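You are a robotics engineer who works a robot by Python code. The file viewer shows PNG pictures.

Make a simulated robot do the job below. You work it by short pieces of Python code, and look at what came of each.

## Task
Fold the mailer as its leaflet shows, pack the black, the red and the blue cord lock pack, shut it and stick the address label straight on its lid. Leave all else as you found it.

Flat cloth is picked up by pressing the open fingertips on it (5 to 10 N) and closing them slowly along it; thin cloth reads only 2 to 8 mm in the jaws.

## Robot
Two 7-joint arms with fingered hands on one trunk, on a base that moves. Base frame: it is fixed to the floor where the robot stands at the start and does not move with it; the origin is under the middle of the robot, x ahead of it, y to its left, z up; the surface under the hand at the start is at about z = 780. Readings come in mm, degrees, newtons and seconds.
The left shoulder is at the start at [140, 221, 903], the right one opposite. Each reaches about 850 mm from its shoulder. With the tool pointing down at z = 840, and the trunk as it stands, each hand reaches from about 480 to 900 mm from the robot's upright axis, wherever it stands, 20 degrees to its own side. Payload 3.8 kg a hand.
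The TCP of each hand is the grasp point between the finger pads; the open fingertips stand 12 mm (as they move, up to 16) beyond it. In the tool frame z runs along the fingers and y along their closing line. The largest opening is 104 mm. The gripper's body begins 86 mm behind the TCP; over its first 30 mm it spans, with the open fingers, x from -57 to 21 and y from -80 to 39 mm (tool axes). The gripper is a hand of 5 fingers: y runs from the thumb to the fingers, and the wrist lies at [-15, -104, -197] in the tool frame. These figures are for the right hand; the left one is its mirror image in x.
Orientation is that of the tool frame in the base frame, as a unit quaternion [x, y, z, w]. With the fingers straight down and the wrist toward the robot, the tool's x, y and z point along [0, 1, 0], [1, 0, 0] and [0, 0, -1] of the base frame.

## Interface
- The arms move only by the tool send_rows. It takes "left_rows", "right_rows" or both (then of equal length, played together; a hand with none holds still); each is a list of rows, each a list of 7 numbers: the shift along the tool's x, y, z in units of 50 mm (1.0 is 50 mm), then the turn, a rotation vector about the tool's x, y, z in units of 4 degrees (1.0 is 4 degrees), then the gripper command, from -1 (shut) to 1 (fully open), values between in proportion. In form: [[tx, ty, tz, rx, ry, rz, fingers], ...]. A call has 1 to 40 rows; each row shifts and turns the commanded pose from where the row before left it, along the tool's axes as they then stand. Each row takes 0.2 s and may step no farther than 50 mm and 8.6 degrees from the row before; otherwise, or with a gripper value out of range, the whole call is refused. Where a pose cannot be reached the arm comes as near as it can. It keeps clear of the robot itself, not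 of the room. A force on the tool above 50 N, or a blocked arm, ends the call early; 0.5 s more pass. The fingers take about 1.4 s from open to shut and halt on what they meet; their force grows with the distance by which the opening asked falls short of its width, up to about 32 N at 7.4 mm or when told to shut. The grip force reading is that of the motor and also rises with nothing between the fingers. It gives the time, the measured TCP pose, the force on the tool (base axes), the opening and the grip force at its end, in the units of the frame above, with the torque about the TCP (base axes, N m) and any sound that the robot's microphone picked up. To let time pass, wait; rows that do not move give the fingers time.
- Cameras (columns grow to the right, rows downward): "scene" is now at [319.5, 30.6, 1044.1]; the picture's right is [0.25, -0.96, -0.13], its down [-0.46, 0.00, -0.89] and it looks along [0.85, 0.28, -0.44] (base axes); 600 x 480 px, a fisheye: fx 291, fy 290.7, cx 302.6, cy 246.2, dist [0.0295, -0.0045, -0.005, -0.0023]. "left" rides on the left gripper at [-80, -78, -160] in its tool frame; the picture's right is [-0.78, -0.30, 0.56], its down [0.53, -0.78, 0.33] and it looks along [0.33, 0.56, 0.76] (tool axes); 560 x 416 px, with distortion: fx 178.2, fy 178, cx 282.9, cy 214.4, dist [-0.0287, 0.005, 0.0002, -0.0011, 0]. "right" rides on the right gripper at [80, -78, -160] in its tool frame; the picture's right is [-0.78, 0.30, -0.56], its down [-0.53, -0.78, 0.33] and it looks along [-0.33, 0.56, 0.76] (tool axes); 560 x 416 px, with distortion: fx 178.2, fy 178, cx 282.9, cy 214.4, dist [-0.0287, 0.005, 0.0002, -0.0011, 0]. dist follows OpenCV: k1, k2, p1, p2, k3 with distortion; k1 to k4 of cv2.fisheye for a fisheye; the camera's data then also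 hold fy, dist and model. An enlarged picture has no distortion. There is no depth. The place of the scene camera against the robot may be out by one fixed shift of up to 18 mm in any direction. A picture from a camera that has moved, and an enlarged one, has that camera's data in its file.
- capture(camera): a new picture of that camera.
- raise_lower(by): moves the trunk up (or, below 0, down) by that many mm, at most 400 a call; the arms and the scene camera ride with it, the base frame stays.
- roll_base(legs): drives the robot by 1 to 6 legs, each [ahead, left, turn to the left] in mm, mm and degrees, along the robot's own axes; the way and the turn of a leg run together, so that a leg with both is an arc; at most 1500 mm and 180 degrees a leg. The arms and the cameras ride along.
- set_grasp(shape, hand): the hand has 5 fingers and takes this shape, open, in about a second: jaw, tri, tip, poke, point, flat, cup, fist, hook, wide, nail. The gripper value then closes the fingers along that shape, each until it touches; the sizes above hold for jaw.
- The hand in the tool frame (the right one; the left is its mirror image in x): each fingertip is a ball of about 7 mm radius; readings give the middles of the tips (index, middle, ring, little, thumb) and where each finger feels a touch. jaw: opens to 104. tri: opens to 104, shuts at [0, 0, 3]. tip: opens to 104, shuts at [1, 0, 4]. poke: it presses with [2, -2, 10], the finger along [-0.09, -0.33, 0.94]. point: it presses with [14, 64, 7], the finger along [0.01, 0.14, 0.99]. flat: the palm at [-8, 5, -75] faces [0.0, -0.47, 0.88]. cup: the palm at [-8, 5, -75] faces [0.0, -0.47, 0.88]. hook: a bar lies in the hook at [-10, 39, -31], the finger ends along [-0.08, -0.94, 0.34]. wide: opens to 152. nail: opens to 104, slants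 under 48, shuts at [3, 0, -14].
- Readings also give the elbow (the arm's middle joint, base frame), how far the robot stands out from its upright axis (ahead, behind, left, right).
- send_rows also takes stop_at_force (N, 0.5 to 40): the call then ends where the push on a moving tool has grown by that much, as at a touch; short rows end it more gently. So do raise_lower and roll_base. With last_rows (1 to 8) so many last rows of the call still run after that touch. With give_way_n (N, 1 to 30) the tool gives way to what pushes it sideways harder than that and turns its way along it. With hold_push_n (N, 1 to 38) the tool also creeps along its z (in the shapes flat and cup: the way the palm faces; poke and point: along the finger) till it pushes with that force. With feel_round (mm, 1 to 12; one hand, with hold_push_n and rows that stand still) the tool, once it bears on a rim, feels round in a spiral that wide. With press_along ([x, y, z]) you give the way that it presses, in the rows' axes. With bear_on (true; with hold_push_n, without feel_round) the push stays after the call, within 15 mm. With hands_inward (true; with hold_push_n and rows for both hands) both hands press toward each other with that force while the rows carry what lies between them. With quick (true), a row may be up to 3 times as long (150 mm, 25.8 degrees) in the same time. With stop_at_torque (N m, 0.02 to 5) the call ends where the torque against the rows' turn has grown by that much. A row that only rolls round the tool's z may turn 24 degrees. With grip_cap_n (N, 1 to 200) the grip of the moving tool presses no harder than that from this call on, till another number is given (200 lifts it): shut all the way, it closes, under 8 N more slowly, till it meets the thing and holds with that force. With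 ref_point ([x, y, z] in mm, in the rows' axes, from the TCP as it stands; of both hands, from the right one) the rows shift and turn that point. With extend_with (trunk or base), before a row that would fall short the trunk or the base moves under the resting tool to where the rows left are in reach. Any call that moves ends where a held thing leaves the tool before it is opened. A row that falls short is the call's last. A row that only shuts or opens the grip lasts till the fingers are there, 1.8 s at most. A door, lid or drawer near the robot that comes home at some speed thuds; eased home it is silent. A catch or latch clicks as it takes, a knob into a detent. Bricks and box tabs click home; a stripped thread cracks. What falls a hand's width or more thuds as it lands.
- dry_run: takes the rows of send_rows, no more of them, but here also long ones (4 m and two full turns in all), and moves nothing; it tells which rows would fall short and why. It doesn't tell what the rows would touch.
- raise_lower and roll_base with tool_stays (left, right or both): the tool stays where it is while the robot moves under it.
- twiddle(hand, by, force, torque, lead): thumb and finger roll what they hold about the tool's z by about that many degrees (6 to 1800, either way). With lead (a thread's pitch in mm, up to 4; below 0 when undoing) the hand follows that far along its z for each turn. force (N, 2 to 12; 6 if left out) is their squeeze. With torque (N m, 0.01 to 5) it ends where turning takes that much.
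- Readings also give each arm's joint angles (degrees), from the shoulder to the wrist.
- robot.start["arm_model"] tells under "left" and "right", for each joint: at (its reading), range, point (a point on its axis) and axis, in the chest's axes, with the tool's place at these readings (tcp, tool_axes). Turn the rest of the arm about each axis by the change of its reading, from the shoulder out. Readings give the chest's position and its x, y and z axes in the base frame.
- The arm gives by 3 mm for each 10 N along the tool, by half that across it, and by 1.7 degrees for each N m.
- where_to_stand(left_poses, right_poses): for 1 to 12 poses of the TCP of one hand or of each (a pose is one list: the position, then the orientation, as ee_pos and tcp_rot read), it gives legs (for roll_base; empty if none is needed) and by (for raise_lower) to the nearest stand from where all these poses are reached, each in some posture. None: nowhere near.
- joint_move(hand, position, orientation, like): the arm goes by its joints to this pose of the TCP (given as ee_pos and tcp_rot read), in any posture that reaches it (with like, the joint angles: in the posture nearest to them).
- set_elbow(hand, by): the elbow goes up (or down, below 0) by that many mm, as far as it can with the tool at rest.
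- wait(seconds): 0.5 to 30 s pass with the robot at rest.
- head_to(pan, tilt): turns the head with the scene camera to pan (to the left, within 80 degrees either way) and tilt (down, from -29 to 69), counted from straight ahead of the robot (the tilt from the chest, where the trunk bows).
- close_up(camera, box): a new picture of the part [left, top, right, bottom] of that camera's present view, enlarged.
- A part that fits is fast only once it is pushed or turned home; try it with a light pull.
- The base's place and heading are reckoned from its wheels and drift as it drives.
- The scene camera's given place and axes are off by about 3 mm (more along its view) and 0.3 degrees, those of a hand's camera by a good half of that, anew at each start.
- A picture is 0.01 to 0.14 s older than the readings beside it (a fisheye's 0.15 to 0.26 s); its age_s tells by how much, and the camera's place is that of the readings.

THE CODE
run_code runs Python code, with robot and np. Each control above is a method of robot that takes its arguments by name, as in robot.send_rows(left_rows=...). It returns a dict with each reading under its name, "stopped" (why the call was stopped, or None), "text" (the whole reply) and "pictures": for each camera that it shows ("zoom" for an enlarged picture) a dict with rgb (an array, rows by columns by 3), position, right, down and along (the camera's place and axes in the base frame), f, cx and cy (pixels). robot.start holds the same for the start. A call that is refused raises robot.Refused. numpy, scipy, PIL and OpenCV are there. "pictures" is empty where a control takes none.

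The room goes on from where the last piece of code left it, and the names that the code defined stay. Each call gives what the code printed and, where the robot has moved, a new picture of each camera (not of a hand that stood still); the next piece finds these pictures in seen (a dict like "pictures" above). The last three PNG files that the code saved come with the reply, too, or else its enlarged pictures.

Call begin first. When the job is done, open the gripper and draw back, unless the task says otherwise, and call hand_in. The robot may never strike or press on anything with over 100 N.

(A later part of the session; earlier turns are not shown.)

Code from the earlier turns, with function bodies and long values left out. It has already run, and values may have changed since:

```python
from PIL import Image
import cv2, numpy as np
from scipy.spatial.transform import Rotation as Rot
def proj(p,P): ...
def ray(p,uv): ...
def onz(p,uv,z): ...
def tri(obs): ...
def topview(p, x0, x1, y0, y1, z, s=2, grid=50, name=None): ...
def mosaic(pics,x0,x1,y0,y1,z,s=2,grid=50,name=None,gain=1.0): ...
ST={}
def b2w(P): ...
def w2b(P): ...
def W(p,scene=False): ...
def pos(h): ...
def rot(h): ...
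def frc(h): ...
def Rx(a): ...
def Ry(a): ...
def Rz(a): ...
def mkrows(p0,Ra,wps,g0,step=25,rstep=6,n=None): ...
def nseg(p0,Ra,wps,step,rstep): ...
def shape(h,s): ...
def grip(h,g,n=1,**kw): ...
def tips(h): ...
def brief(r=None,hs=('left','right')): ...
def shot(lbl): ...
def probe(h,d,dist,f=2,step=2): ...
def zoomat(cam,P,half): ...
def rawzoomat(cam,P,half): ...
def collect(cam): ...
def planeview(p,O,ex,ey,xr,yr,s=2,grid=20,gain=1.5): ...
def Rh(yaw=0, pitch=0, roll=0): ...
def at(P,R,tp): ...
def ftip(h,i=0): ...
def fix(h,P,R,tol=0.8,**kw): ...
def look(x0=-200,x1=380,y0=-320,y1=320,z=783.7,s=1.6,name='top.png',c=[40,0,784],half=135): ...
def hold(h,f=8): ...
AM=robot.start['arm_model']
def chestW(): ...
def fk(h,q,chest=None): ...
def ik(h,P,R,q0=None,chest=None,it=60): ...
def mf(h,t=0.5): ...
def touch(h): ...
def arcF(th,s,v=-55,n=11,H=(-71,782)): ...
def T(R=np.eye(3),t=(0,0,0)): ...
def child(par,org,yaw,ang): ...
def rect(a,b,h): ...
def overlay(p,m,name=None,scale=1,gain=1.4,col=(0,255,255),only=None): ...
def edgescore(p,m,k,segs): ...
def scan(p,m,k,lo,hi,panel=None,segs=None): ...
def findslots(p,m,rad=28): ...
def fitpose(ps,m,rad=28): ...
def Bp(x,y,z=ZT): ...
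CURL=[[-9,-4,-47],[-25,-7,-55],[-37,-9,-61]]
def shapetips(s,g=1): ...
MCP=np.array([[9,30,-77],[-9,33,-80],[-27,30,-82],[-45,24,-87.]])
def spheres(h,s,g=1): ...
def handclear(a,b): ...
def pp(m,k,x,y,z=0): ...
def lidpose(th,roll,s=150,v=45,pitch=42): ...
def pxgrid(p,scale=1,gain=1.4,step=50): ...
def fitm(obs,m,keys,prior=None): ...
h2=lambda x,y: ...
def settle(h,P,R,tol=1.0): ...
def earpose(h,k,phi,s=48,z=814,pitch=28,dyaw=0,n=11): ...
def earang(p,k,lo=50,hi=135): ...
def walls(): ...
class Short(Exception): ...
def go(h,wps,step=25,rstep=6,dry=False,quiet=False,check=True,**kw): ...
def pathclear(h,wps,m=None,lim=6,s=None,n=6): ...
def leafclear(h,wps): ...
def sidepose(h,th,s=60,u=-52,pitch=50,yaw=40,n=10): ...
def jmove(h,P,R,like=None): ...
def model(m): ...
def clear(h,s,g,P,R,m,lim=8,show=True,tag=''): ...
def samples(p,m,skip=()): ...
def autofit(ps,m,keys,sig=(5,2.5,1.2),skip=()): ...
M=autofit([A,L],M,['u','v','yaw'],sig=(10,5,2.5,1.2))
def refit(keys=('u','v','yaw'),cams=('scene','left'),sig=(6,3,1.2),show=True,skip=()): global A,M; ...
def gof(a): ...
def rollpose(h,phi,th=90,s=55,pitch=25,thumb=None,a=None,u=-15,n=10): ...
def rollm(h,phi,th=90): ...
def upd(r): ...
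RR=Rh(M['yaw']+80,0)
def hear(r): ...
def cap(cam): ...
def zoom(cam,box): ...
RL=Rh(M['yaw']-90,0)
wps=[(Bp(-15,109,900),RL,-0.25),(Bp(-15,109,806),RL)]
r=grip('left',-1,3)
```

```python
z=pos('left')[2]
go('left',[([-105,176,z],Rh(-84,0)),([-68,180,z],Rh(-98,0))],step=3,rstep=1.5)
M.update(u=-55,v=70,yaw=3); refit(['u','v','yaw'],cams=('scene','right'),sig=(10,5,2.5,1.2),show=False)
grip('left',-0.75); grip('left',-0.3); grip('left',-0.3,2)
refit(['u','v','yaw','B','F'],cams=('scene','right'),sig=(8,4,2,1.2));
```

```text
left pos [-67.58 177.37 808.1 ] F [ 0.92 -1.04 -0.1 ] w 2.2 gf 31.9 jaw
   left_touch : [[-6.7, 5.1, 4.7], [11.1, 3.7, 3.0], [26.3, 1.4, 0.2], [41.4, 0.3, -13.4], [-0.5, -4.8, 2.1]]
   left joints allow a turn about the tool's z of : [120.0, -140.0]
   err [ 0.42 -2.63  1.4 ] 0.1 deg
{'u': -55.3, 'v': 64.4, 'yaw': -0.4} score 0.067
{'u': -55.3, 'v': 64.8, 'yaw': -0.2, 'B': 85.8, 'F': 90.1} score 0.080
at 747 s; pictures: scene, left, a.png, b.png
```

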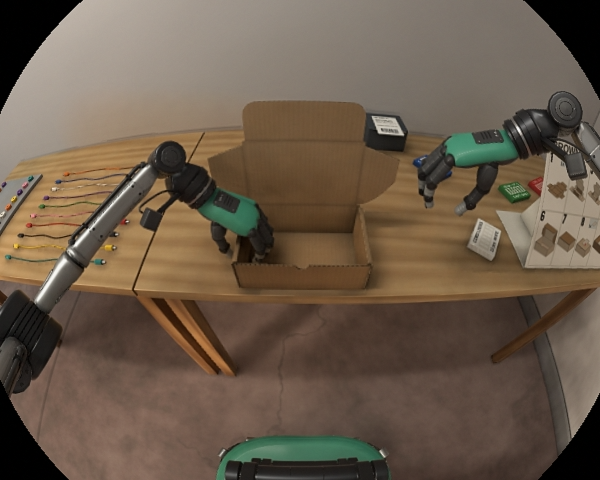

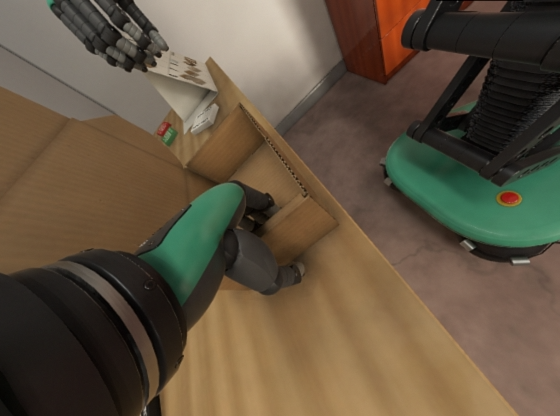

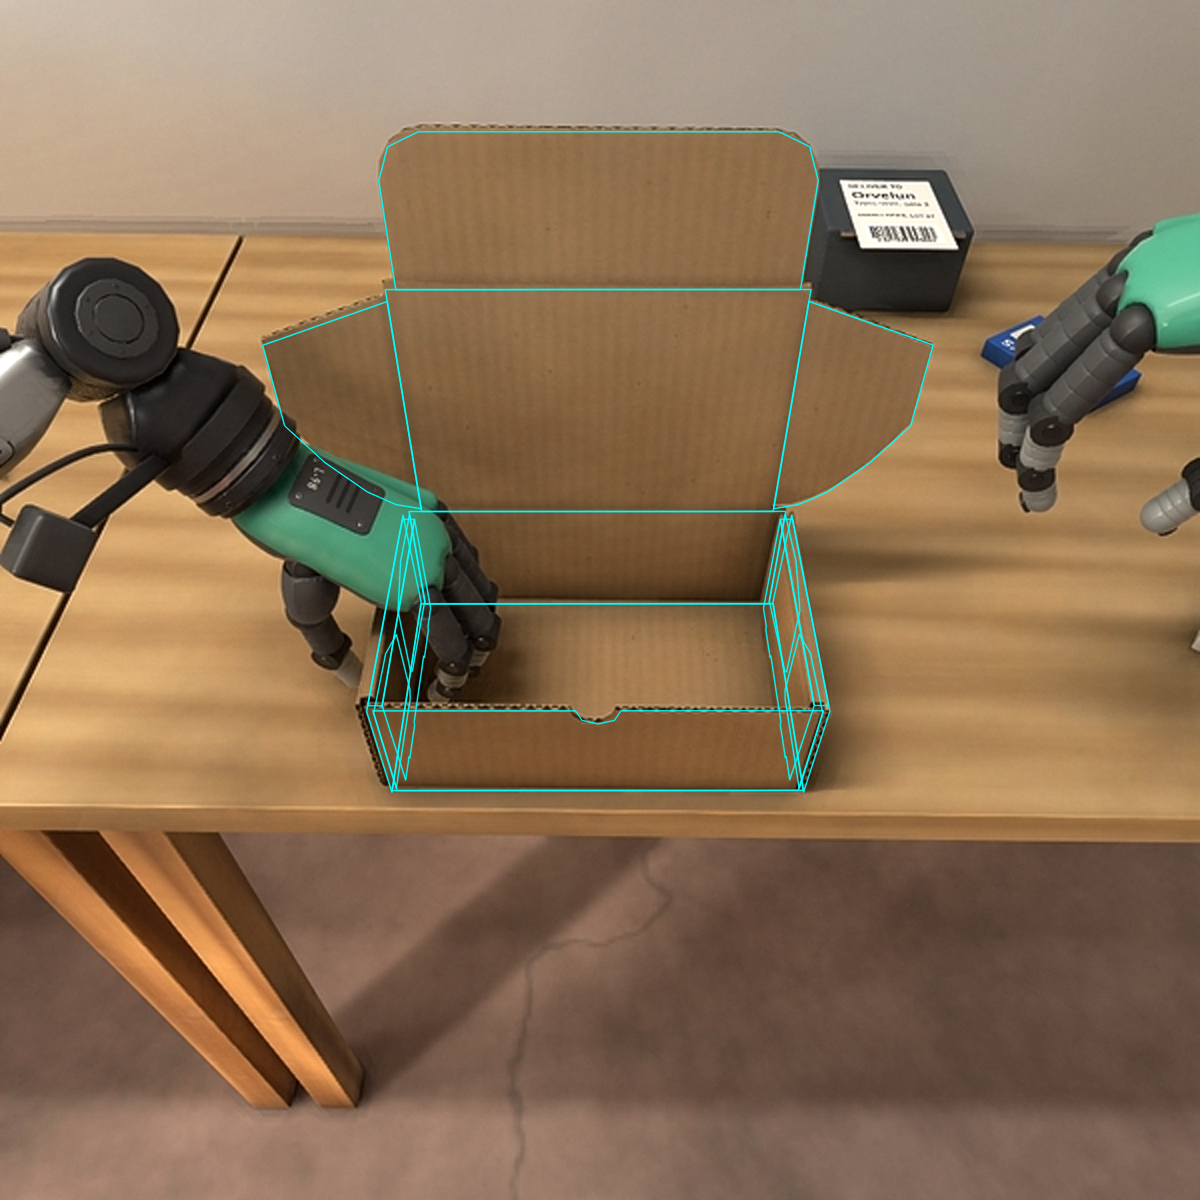

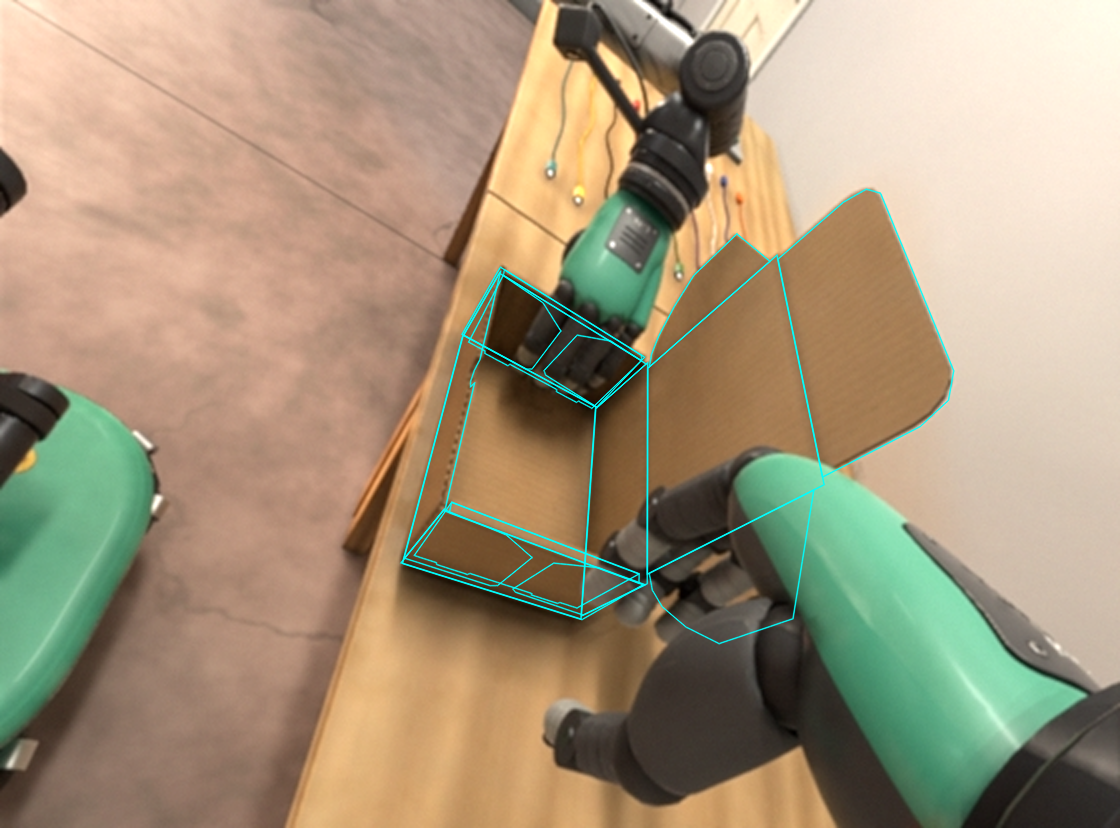

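```python
print(pos('left'),pos('right'))
print(M)
import inspect
```

```text
[-67.8  177.34 808.4 ] [ -89.17 -146.68  962.2 ]
{'u': -55.3, 'v': 64.8, 'yaw': -0.2, 'F': 90.1, 'B': 85.8, 'lid': 0, 'BL': 90.0, 'FL': 90.1, 'BR': 88.7, 'FR': 89.9, 'R': 90, 'L': 90, 'L1': 90, 'L2': 90, 'R1': 90, 'R2': 90}
at 747 s; pictures: none, as the robot has not moved
```

```python
r=go('left',[(pos('left')+[0,0,100],None)])
brief(r)
ps=refit()
print(M)
```

```text
left pos [-66.32 177.06 907.3 ] F [0.19 0.25 0.4 ] w 36.3 gf 0.2 jaw
   left joints allow a turn about the tool's z of : [120.0, -210.0]
   err [ 1.49 -0.28 -1.1 ] 0.0 deg
left pos [-66.32 177.06 907.3 ] F [0.19 0.25 0.4 ] w 36.3 gf 0.2 jaw
right pos [ -89.05 -146.61  962.  ] F [0.28 0.54 0.1 ] w 35.4 gf 0.1 jaw
   left joints allow a turn about the tool's z of : [120.0, -210.0]
{'u': -53.6, 'v': 64.3, 'yaw': -0.0} score 0.057
{'u': -53.6, 'v': 64.3, 'yaw': -0.0, 'F': 90.1, 'B': 85.8, 'lid': 0, 'BL': 90.0, 'FL': 90.1, 'BR': 88.7, 'FR': 89.9, 'R': 90, 'L': 90, 'L1': 90, 'L2': 90, 'R1': 90, 'R2': 90}
at 748 s; pictures: scene, left, a.png, b.png
```

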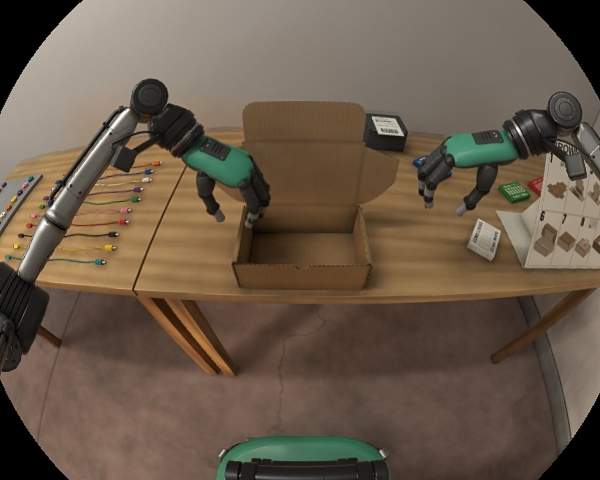

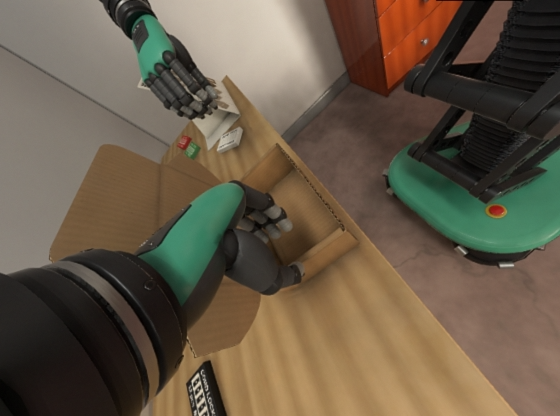

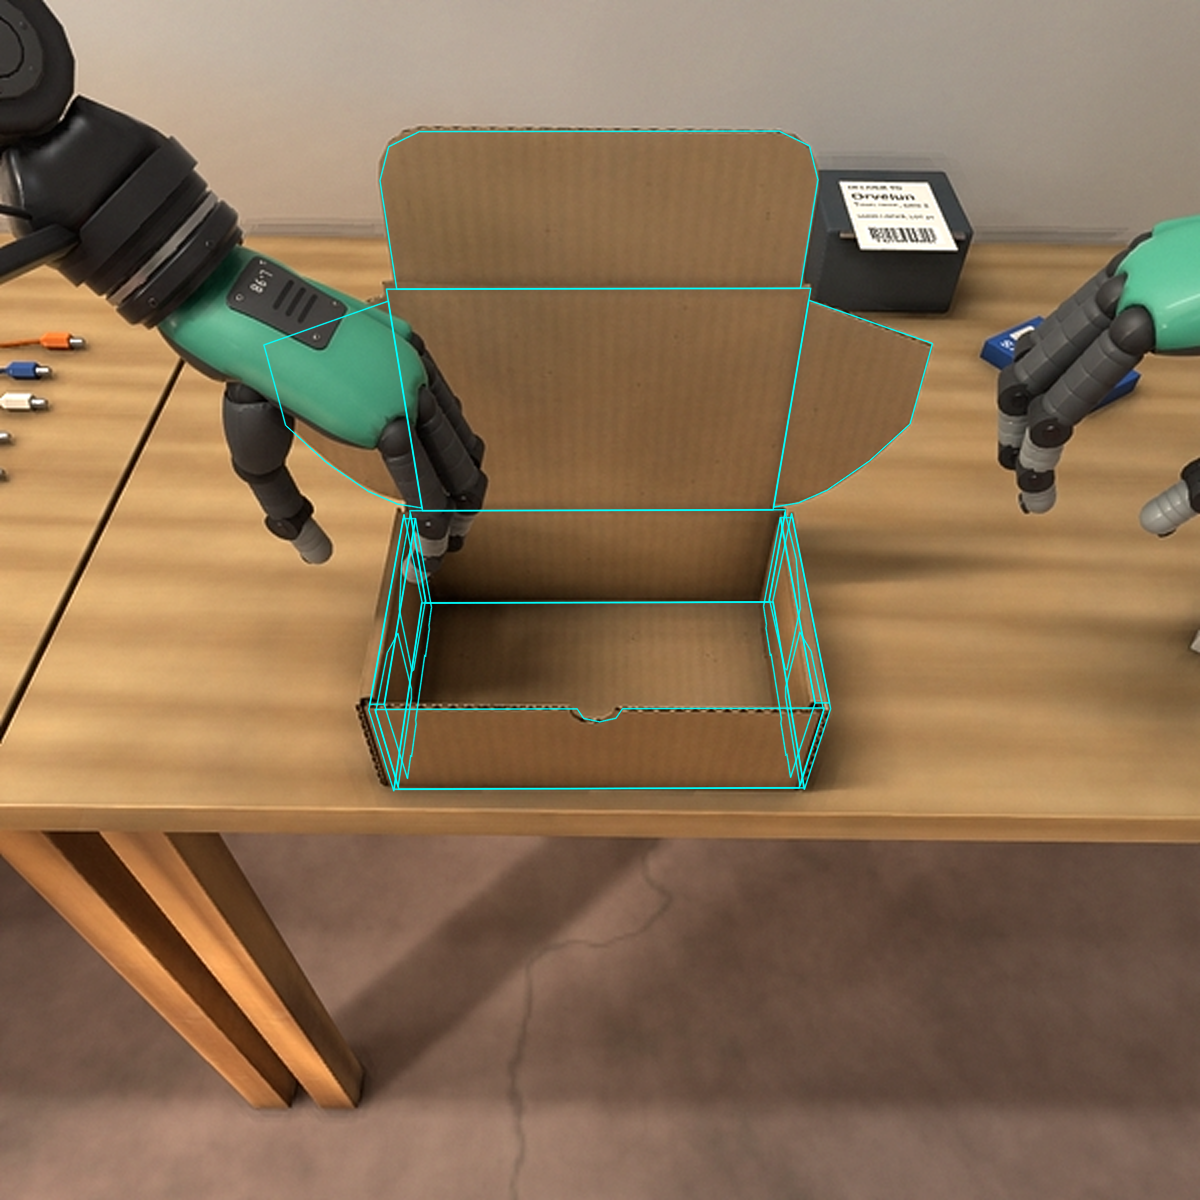

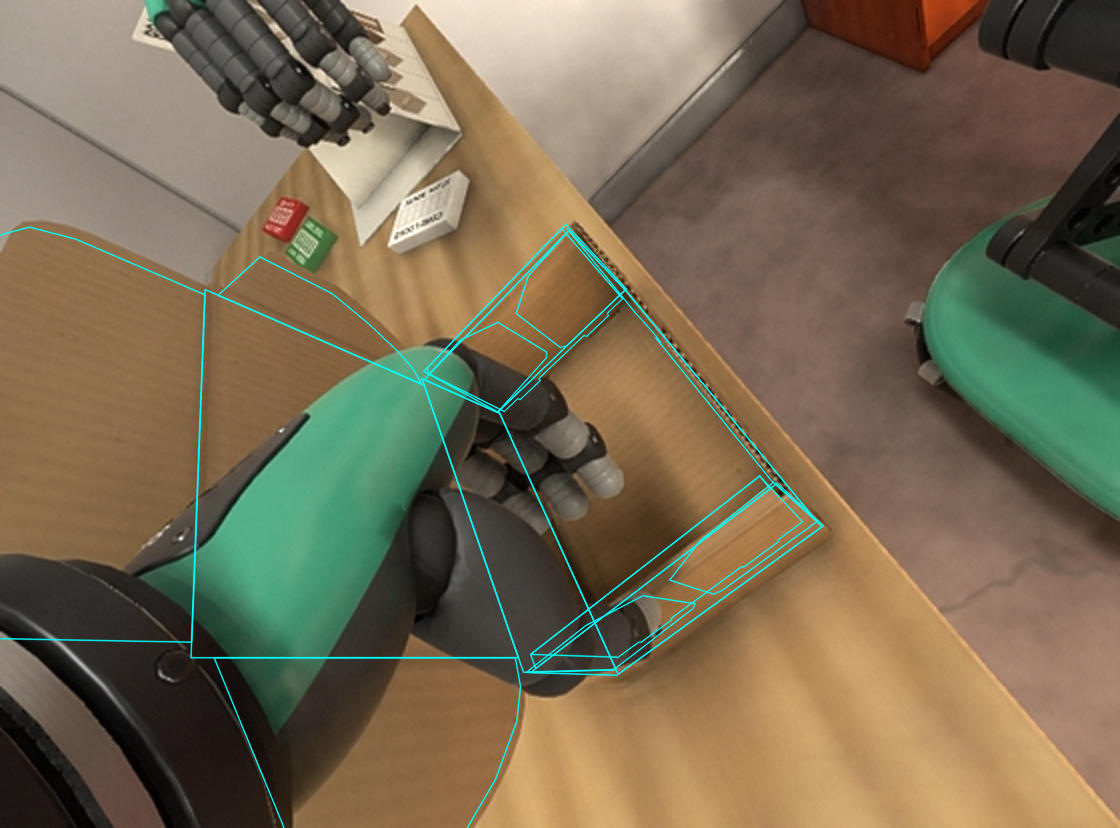

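```python
wps=[(np.array([-100,290,950.]),Rh(-70,5))]
pathclear('left',wps)
r=go('left',wps)
pa=zoomat('scene',Bp(-20,100,820),70); pb=zoomat('scene',Bp(-20,-100,820),70)
overlay(pa,M,'a.png',2); overlay(pb,M,'b.png',2)
from PIL import Image
Image.fromarray(np.hstack([pa['rgb'],pb['rgb']])).save('c.png')
```

```text
clear left {} hands (244, 'idxP', 'idxP')
left pos [-100.98  289.87  950.6 ] F [-0.76 -0.7  -0.1 ] w 36.3 gf 0.2 jaw
   left joints allow a turn about the tool's z of : [140.0, -190.0]
   err [-0.98 -0.13  0.6 ] 0.3 deg
at 750 s; pictures: scene, left, a.png, b.png, c.png
```

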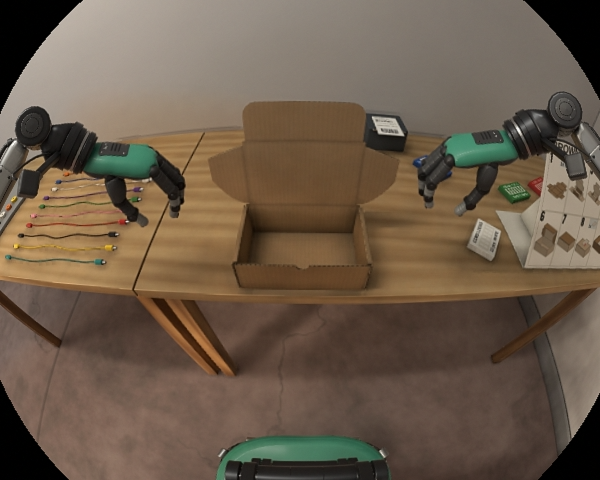

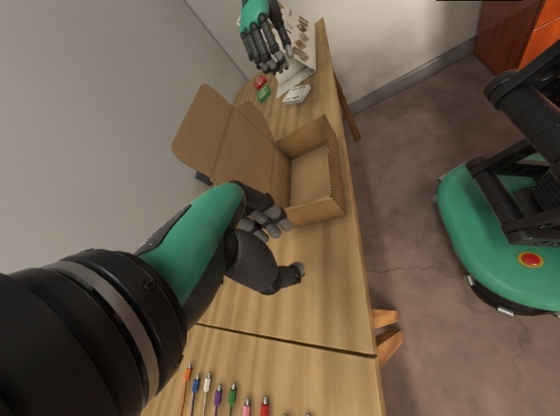

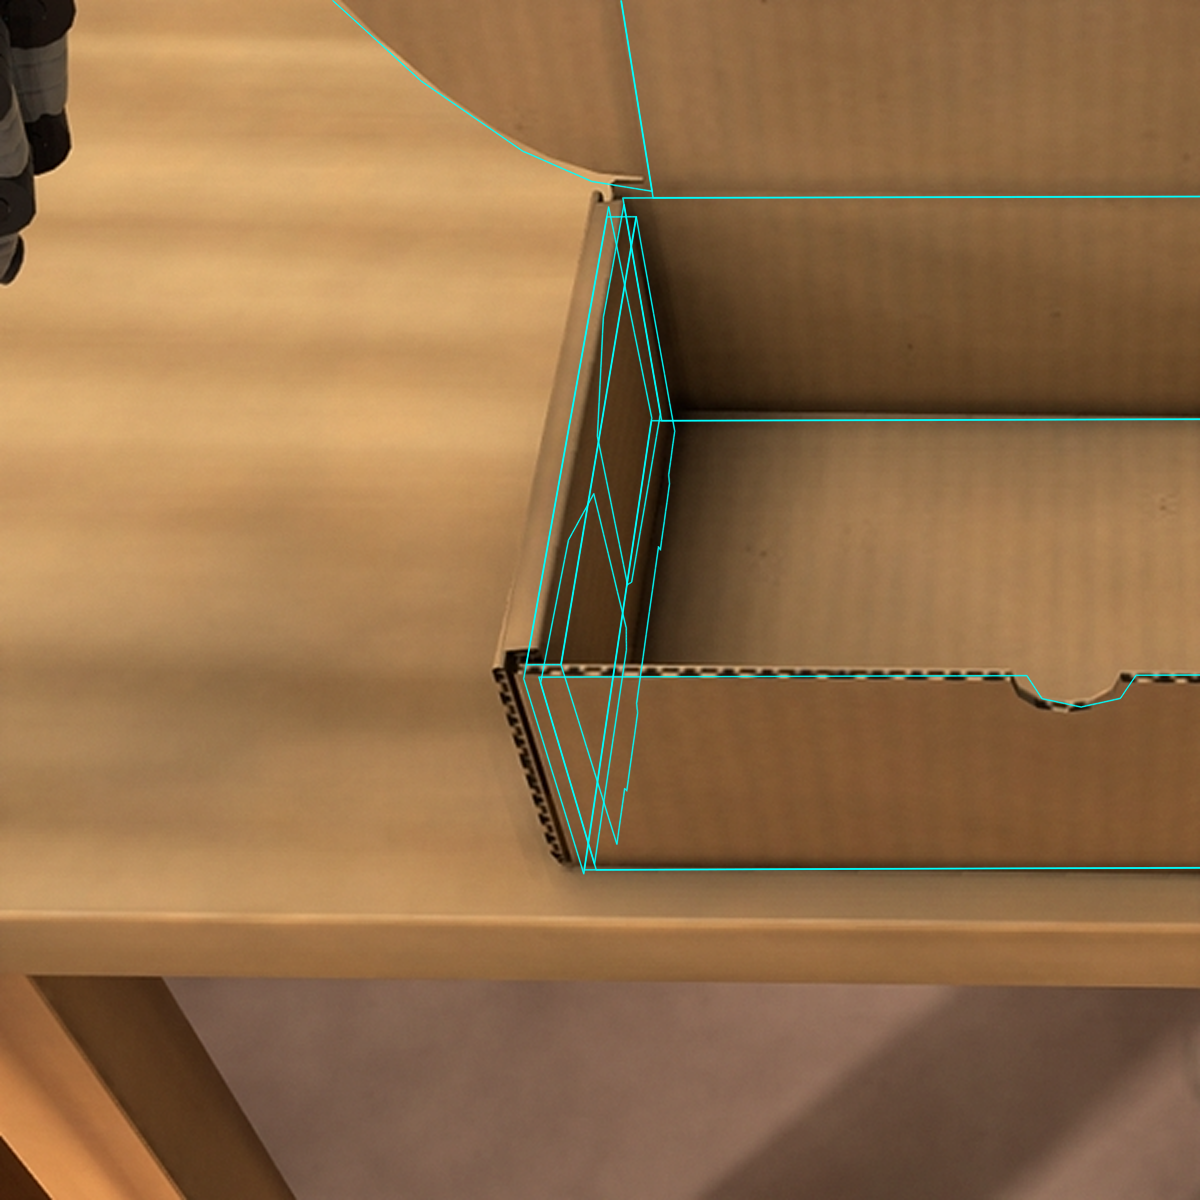

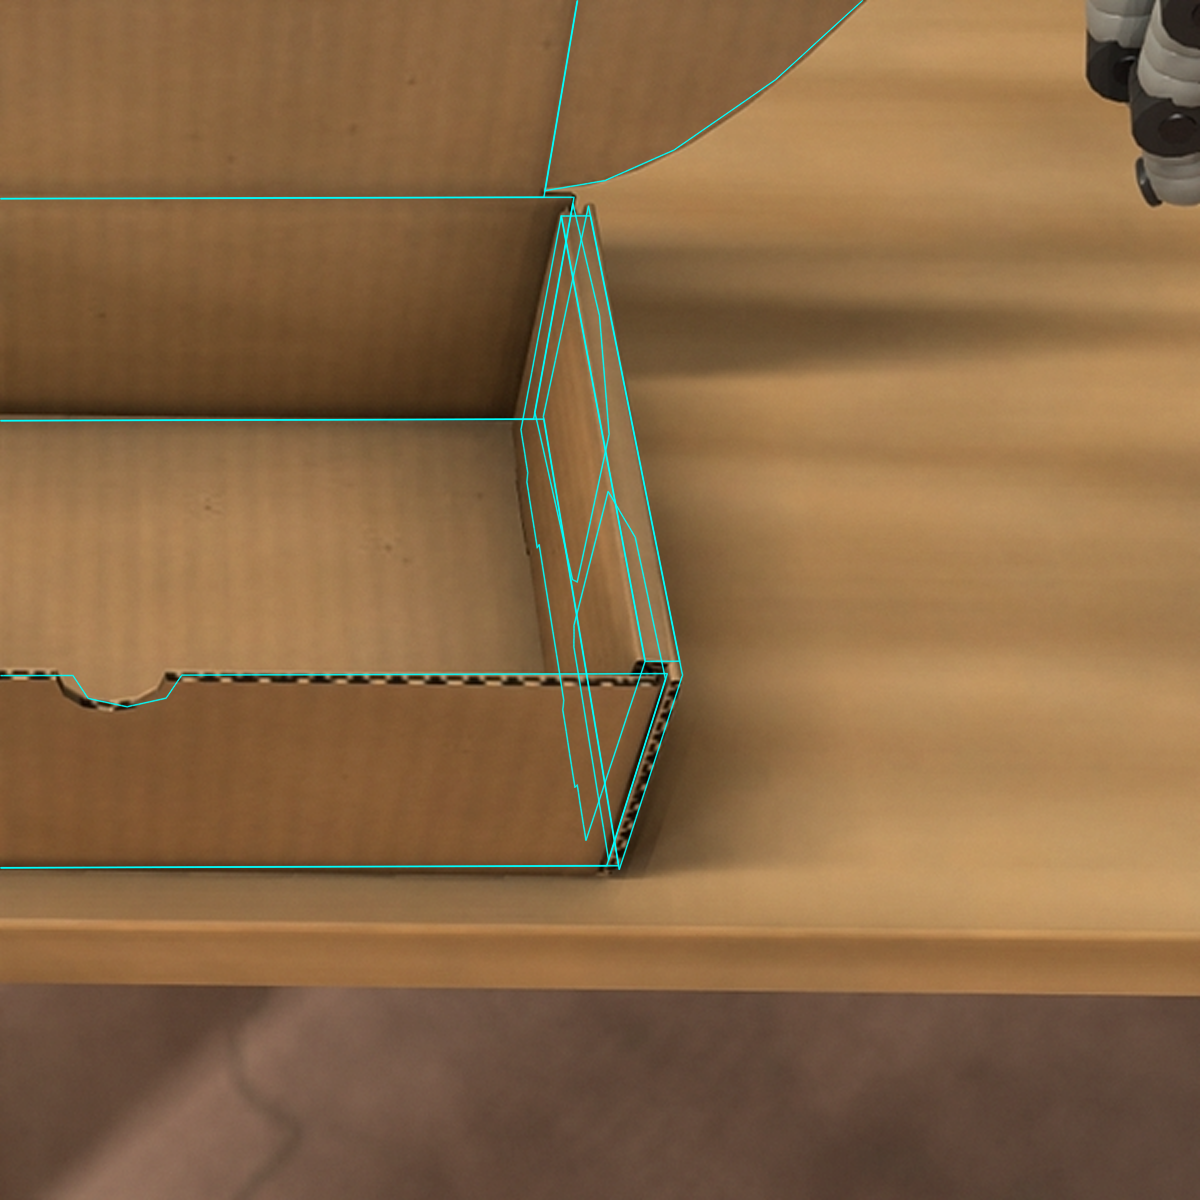

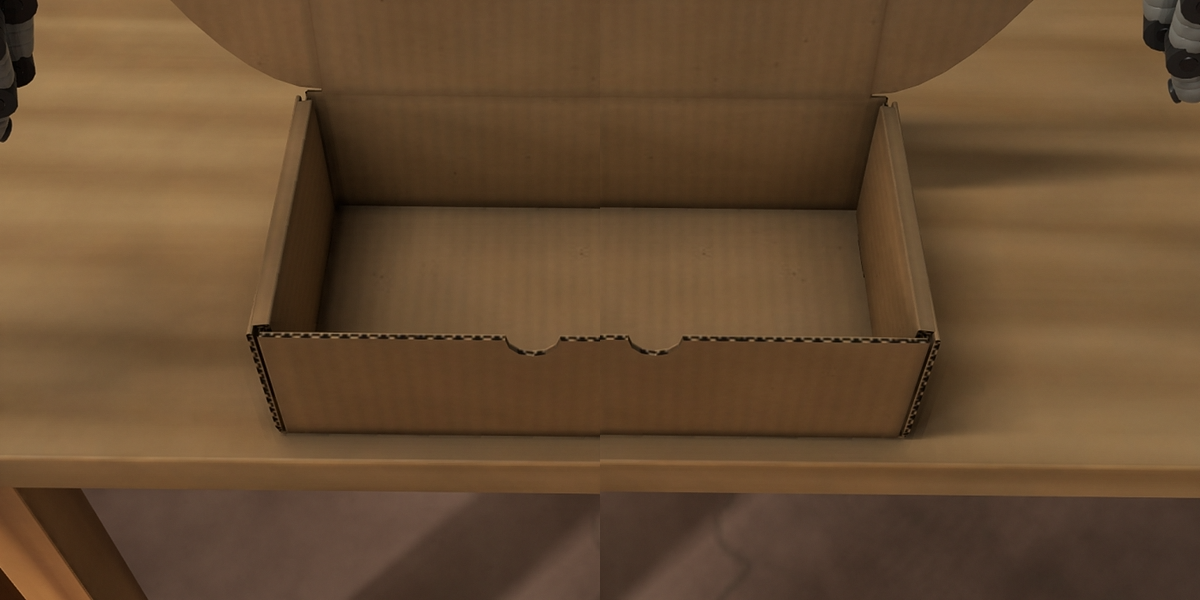

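```python
M.update(v=67.3,yaw=-0.6,T=0,DL=0,DR=0)
ps=[zoomat('scene',Bp(0,0,880),170),zoomat('left',Bp(0,0,880),170),zoomat('right',Bp(0,0,880),170)]
M=autofit(ps,M,('u','v','yaw','B','lid','T'),sig=(2,1.2))
for p,n in zip(ps,'abc'): overlay(p,M,n+'.png',2)
print(M)
print(CURL,MCP)
```

```text
{'u': -55.0, 'v': 64.3, 'yaw': -0.4, 'B': 86.0, 'lid': 0.4, 'T': -1.4} score 0.058
{'u': -55.0, 'v': 64.3, 'yaw': -0.4, 'F': 90.1, 'B': 86.0, 'lid': 0.4, 'BL': 90.0, 'FL': 90.1, 'BR': 88.7, 'FR': 89.9, 'R': 90, 'L': 90, 'L1': 90, 'L2': 90, 'R1': 90, 'R2': 90, 'T': -1.4, 'DL': 0, 'DR': 0}
[[-9, -4, -47], [-25, -7, -55], [-37, -9, -61]] [[  9.  30. -77.]
 [ -9.  33. -80.]
 [-27.  30. -82.]
 [-45.  24. -87.]]
at 750 s; pictures: a.png, b.png, c.png
```

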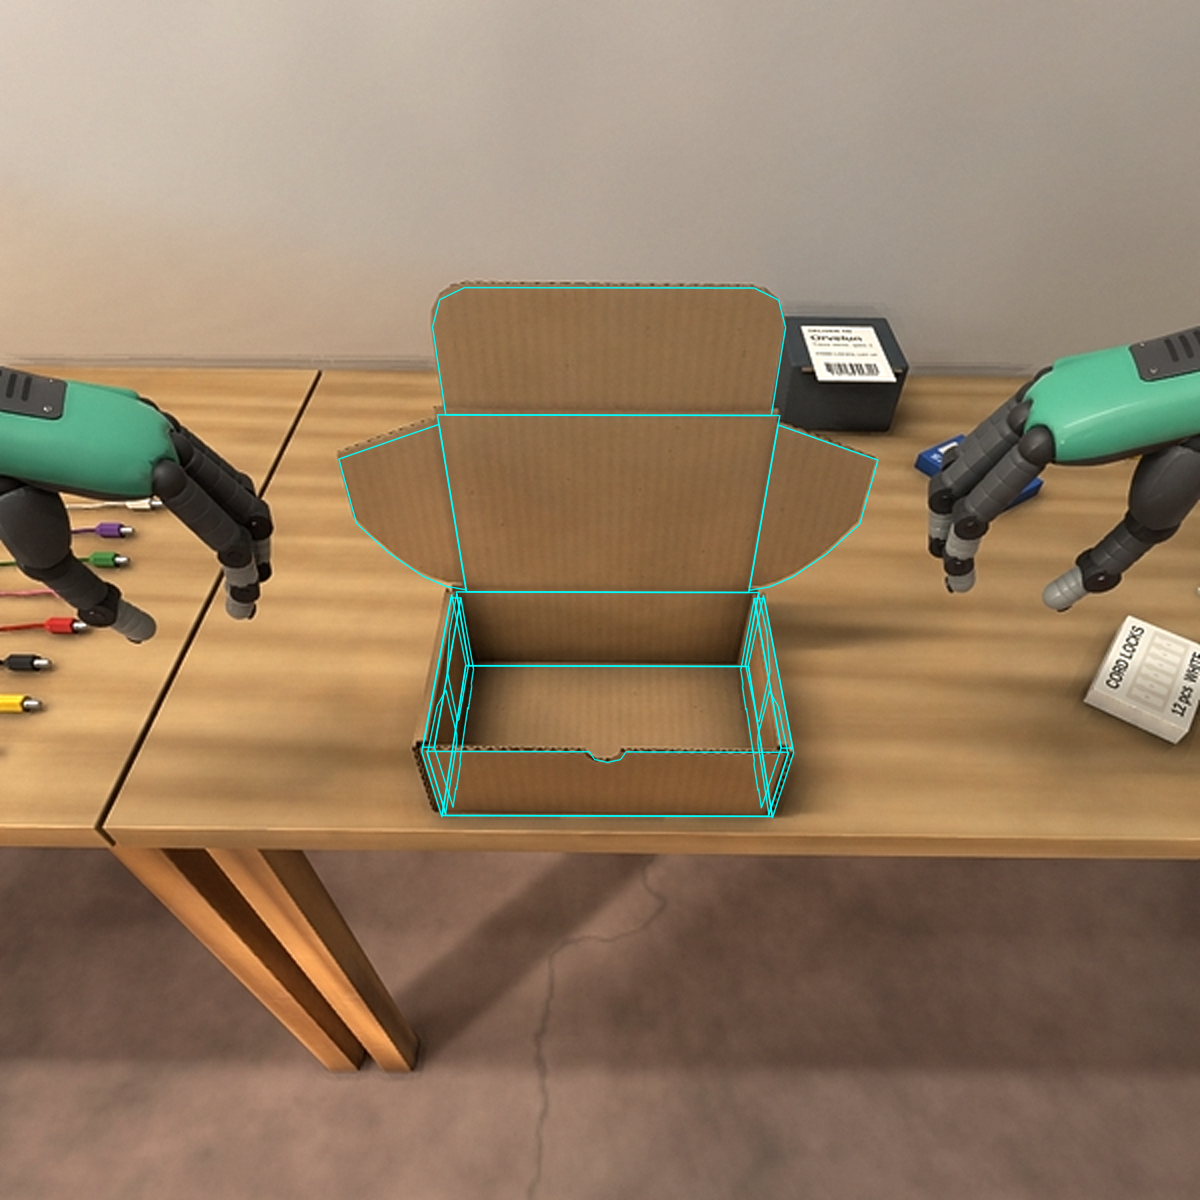

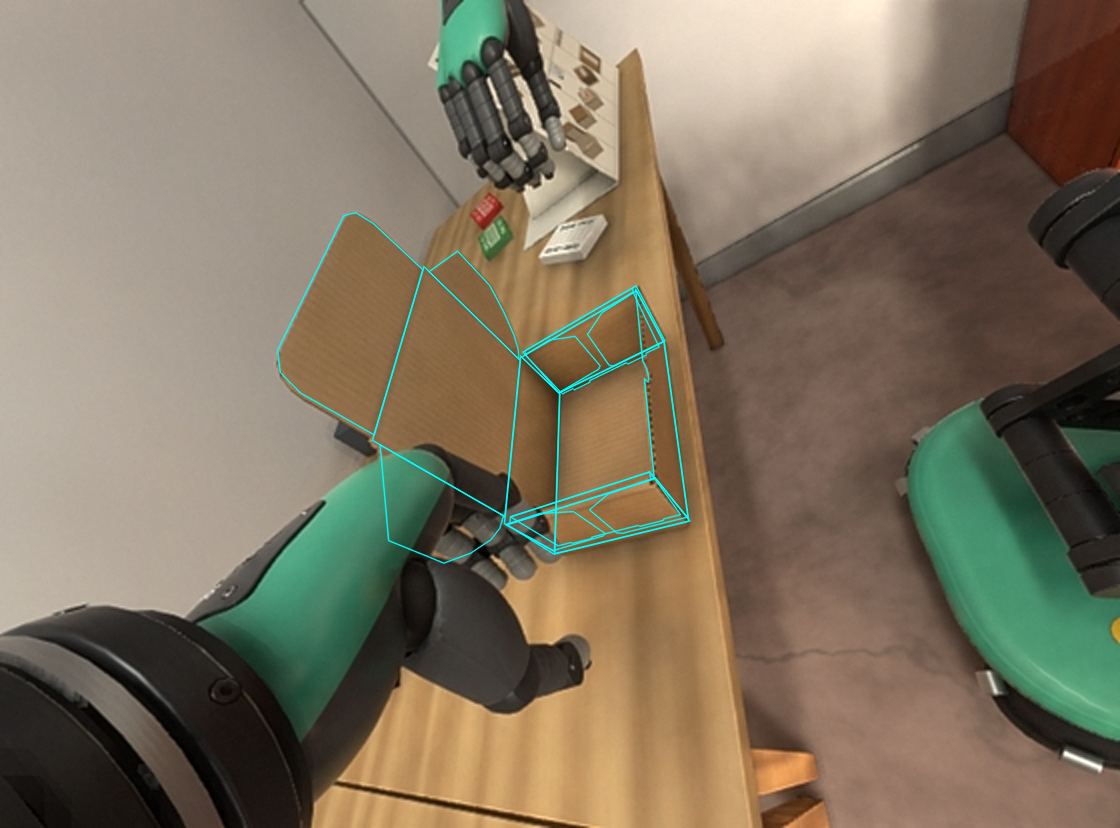

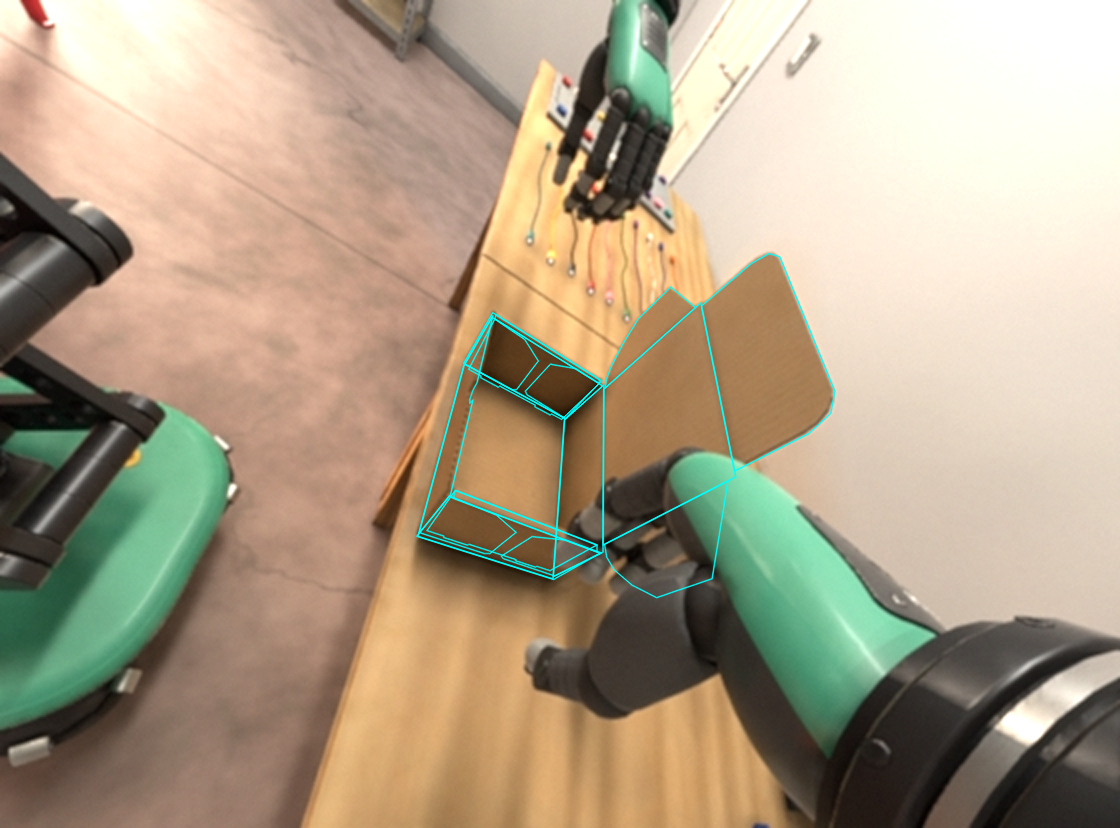

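```python
M.update(u=-54.5,v=66,yaw=-0.5,lid=0,T=0,B=86)
def tuckpose(T,beta=30,l=50,x=74,m=None,off=0,lead=0):
    m={**(M if m is None else m),'T':T}; F=model(m)[0]['T']; X,Y,Z=F[:3,0],F[:3,1],F[:3,2]
    b=np.radians(beta); z=-X*np.cos(b)-Y*np.sin(b); y=-Z; R=np.c_[np.cross(y,z),y,z]
    R=Rot.from_rotvec(X*np.radians(lead)).as_matrix()@R
    P=(F@[x,l,0,1])[:3]-z*(3+off)
    return P,R
HL=(Bp(-8,45,790.5),Rh(-40,0)); gH=gof(30)
for yaw,P in((-40,Bp(-8,45,790.5)),(-20,Bp(0,45,790.5)),(-60,Bp(-20,40,790.5))):
    print(yaw)
    for mm in ({'T':0},{'T':110},{'T':85,'DR':130,'lid':10}):
        clear('left','jaw',gH,P,Rh(yaw,0),{**M,**mm},lim=30,tag=str(mm))
q=None
for T_ in (0,25,50,75,95,110):
    P,R=tuckpose(T_); m={**M,'T':T_}
    clear('right','tri',-1,P,R,m,lim=20,tag=str(T_))
    q,ep,er,pts=ik('right',P,R,q); print('   ',P,q.round(),round(ep),round(er),handclear(('jaw',gH,*HL),('tri',-1,P,R)))
print(AM['right']['range'])
```

```text
-40
{'T': 0} table:midT -1 base:midT+ -4 F:thB+ 13 B:litP+ 14 FL:thB+ 28 L1:palm- 25 L2:thB- 23 lid:litP+ 19
{'T': 110} table:midT -1 base:midT+ -4 F:thB+ 13 B:litP+ 14 FL:thB+ 28 L1:palm- 25 L2:thB- 23 lid:litP+ 19
{'T': 85, 'DR': 130, 'lid': 10} table:midT -1 base:midT+ -4 F:thB+ 13 B:litP+ 14 FL:thB+ 28 L1:palm- 25 L2:thB- 23 lid:litP+ 19
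-20
{'T': 0} table:midT -1 base:midT+ -4 F:thB+ 15 B:litP+ 13 BL:palm+ 22 L:palm+ 23 L1:palm- 18 L2:palm- 17 lid:litP+ 19 DL:litP+ 30
{'T': 110} table:midT -1 base:midT+ -4 F:thB+ 15 B:litP+ 13 BL:palm+ 22 L:palm+ 23 L1:palm- 18 L2:palm- 17 lid:litP+ 19 DL:litP+ 30
{'T': 85, 'DR': 130, 'lid': 10} table:midT -1 base:midT+ -4 F:thB+ 15 B:litP+ 13 BL:palm+ 22 L:palm+ 23 L1:palm- 18 L2:palm- 17 lid:litP+ 18 DL:litP+ 29
-60
{'T': 0} table:midT -1 base:midT+ -4 F:thB+ 10 B:litP+ 26 FL:thB+ 23 L:thB+ 26 L1:thB+ 24 L2:thB- 19 lid:litP+ 29
{'T': 110} table:midT -1 base:midT+ -4 F:thB+ 10 B:litP+ 26 FL:thB+ 23 L:thB+ 26 L1:thB+ 24 L2:thB- 19 lid:litP+ 29
{'T': 85, 'DR': 130, 'lid': 10} table:midT -1 base:midT+ -4 F:thB+ 10 B:litP+ 26 FL:thB+ 23 L:thB+ 26 L1:thB+ 24 L2:thB- 19 lid:litP+ 29 T:wrist+ 27
0 T:idxT- -2
    [  31.43  -11.35 1040.57] [ 79.  52. -60.  97.  92. -41.  60.] 0 0 (187, 'palm', 'thT')
25 T:thT+ -2
    [   9.38  -11.16 1037.27] [ 70.  60. -60. 110.  73. -17.  59.] 0 0 (175, 'palm', 'thT')
50 T:thT+ -2
    [  -9.21  -11.   1024.97] [ 46.  57. -45. 113.  46.   3.  56.] 0 0 (158, 'palm', 'thM')
75 T:thT+ -2
    [ -20.85  -10.89 1005.96] [ 38.  51. -44. 105.  32.  28.  44.] 0 0 (139, 'palm', 'thM')
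95 T:idxT- -2
    [-23.65 -10.87 988.29] [ 39.  44. -46.  92.  22.  49.  36.] 0 0 (125, 'palm', 'thM')
110 T:idxT- -2
    [-21.67 -10.89 975.  ] [ 43.  37. -48.  78.  15.  66.  30.] 0 0 (119, 'palm', 'thM')
[[-66.0, 170.0], [-23.0, 147.0], [-147.0, 147.0], [2.0, 144.0], [-164.0, 164.0], [-115.0, 115.0], [-172.0, 172.0]]
at 750 s; pictures: none, as the robot has not moved
```

```python
Rl=Rh(-45,0); Ph=Bp(-10,42,800)
wps=[(np.array([-90,200,930.]),Rl,gH),(Ph+[0,0,115],Rl),(Ph,Rl)]
pathclear('left',wps,lim=10)
r=go('left',wps)
probe('left',[0,0,-1],14,f=3); hold('left',15)
shape('right','tri')
P,R=tuckpose(0,off=50)
wps=[(np.array([-30,-130,1040.]),R,gof(27)),(P,R)]
pathclear('right',wps,lim=15); print(leafclear('right',wps))
r=go('right',wps)
print(tips('right'))
```

```text
clear left {'table': (8, 'midT', np.float64(3.0)), 'base': (5, 'midT+', np.float64(3.0))} hands (175, 'idxP', 'idxP')
left pos [-65.17 110.49 797.  ] F [-0.25  0.82 -0.7 ] w 45.5 gf 0.1 jaw
   left joints allow a turn about the tool's z of : [170.0, -90.0]
   err [-1.04  2.41 -3.  ] 0.5 deg
STOPPED stopped in row 4 (left hand): the force on the tool changed by as much as was asked; the commanded pose now lies on the row's line, as far along as the tool got
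probe stopped in row 4 (left hand): the force on the tool changed by as much as was asked; the commanded pose now lies on the row's line, as far along as the tool got pos [-65.39 109.51 795.  ] F [ 0.13 -0.25  0.5 ] tip [-47.69  84.12 790.54]
left pos [-65.04 108.98 795.  ] F [-0.03  0.85 14.4 ] w 45.2 gf 0.1 jaw
   left_mean force : [-0.15, 0.51, 12.33]
   left_still pressing with : 15
   left_touch : [[-9.6, 32.3, 12.6], [8.9, 28.8, 12.1], None, None, [-3.7, -35.3, 12.7]]
   right_mean force : [0.15, -0.11, -0.26]
   left joints allow a turn about the tool's z of : [170.0, -90.0]
clear right {} hands (182, 'palm', 'idxT')
leaflet clearance [193, 217] elbow [-344. -385. 1066.]
None
right pos [  33.72  -53.5  1065.2 ] F [0.38 0.19 0.2 ] w 39.8 gf 0.0 tri
   left_still pressing with : 15
   left_touch : [[-10.2, 30.1, 11.1], [7.3, 27.2, 11.4], None, None, [-4.3, -29.3, 10.7]]
   right joints allow a turn about the tool's z of : [110.0, -110.0]
   err [ 0.92  1.16 -0.31] 0.3 deg
[[  60.51  -46.09 1068.02]
 [  59.46  -54.01 1053.34]
 [  27.17 -113.6  1071.53]
 [  26.22 -125.32 1065.88]
 [   5.78  -50.97 1065.5 ]]
at 763 s; pictures: scene, right, left
```

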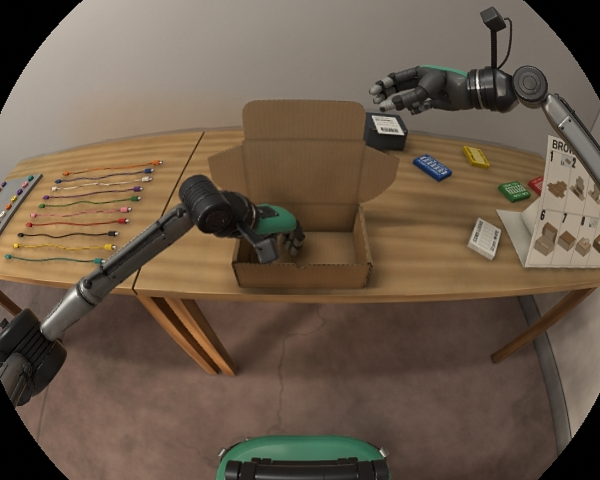

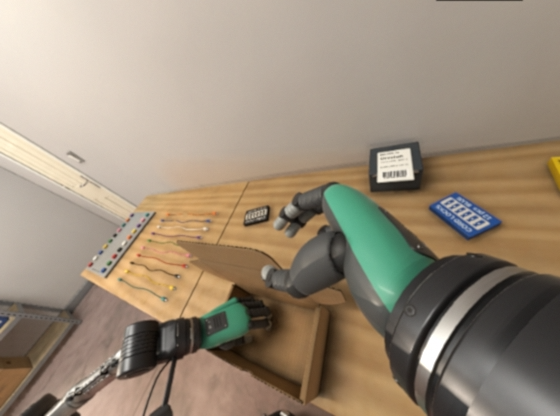

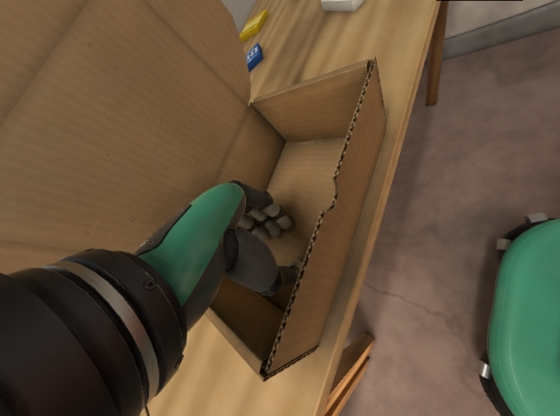

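```python
def fit3(keys,cams=('scene','left','right'),sig=(3,1.5),c=None,half=170,show=True):
    global M
    c=Bp(20,0,900) if c is None else c
    ps=[zoomat(k,c,half) for k in cams]
    if keys: M=autofit(ps,M,keys,sig=sig)
    if show:
        for p,n in zip(ps,'abc'): overlay(p,M,n+'.png',2)
    return ps
ps=fit3(('u','v','yaw','B','lid','T'))
```

```text
{'u': -56.7, 'v': 65.2, 'yaw': -0.3, 'B': 86.4, 'lid': -2.2, 'T': 2.2} score 0.071
at 763 s; pictures: a.png, b.png, c.png
```

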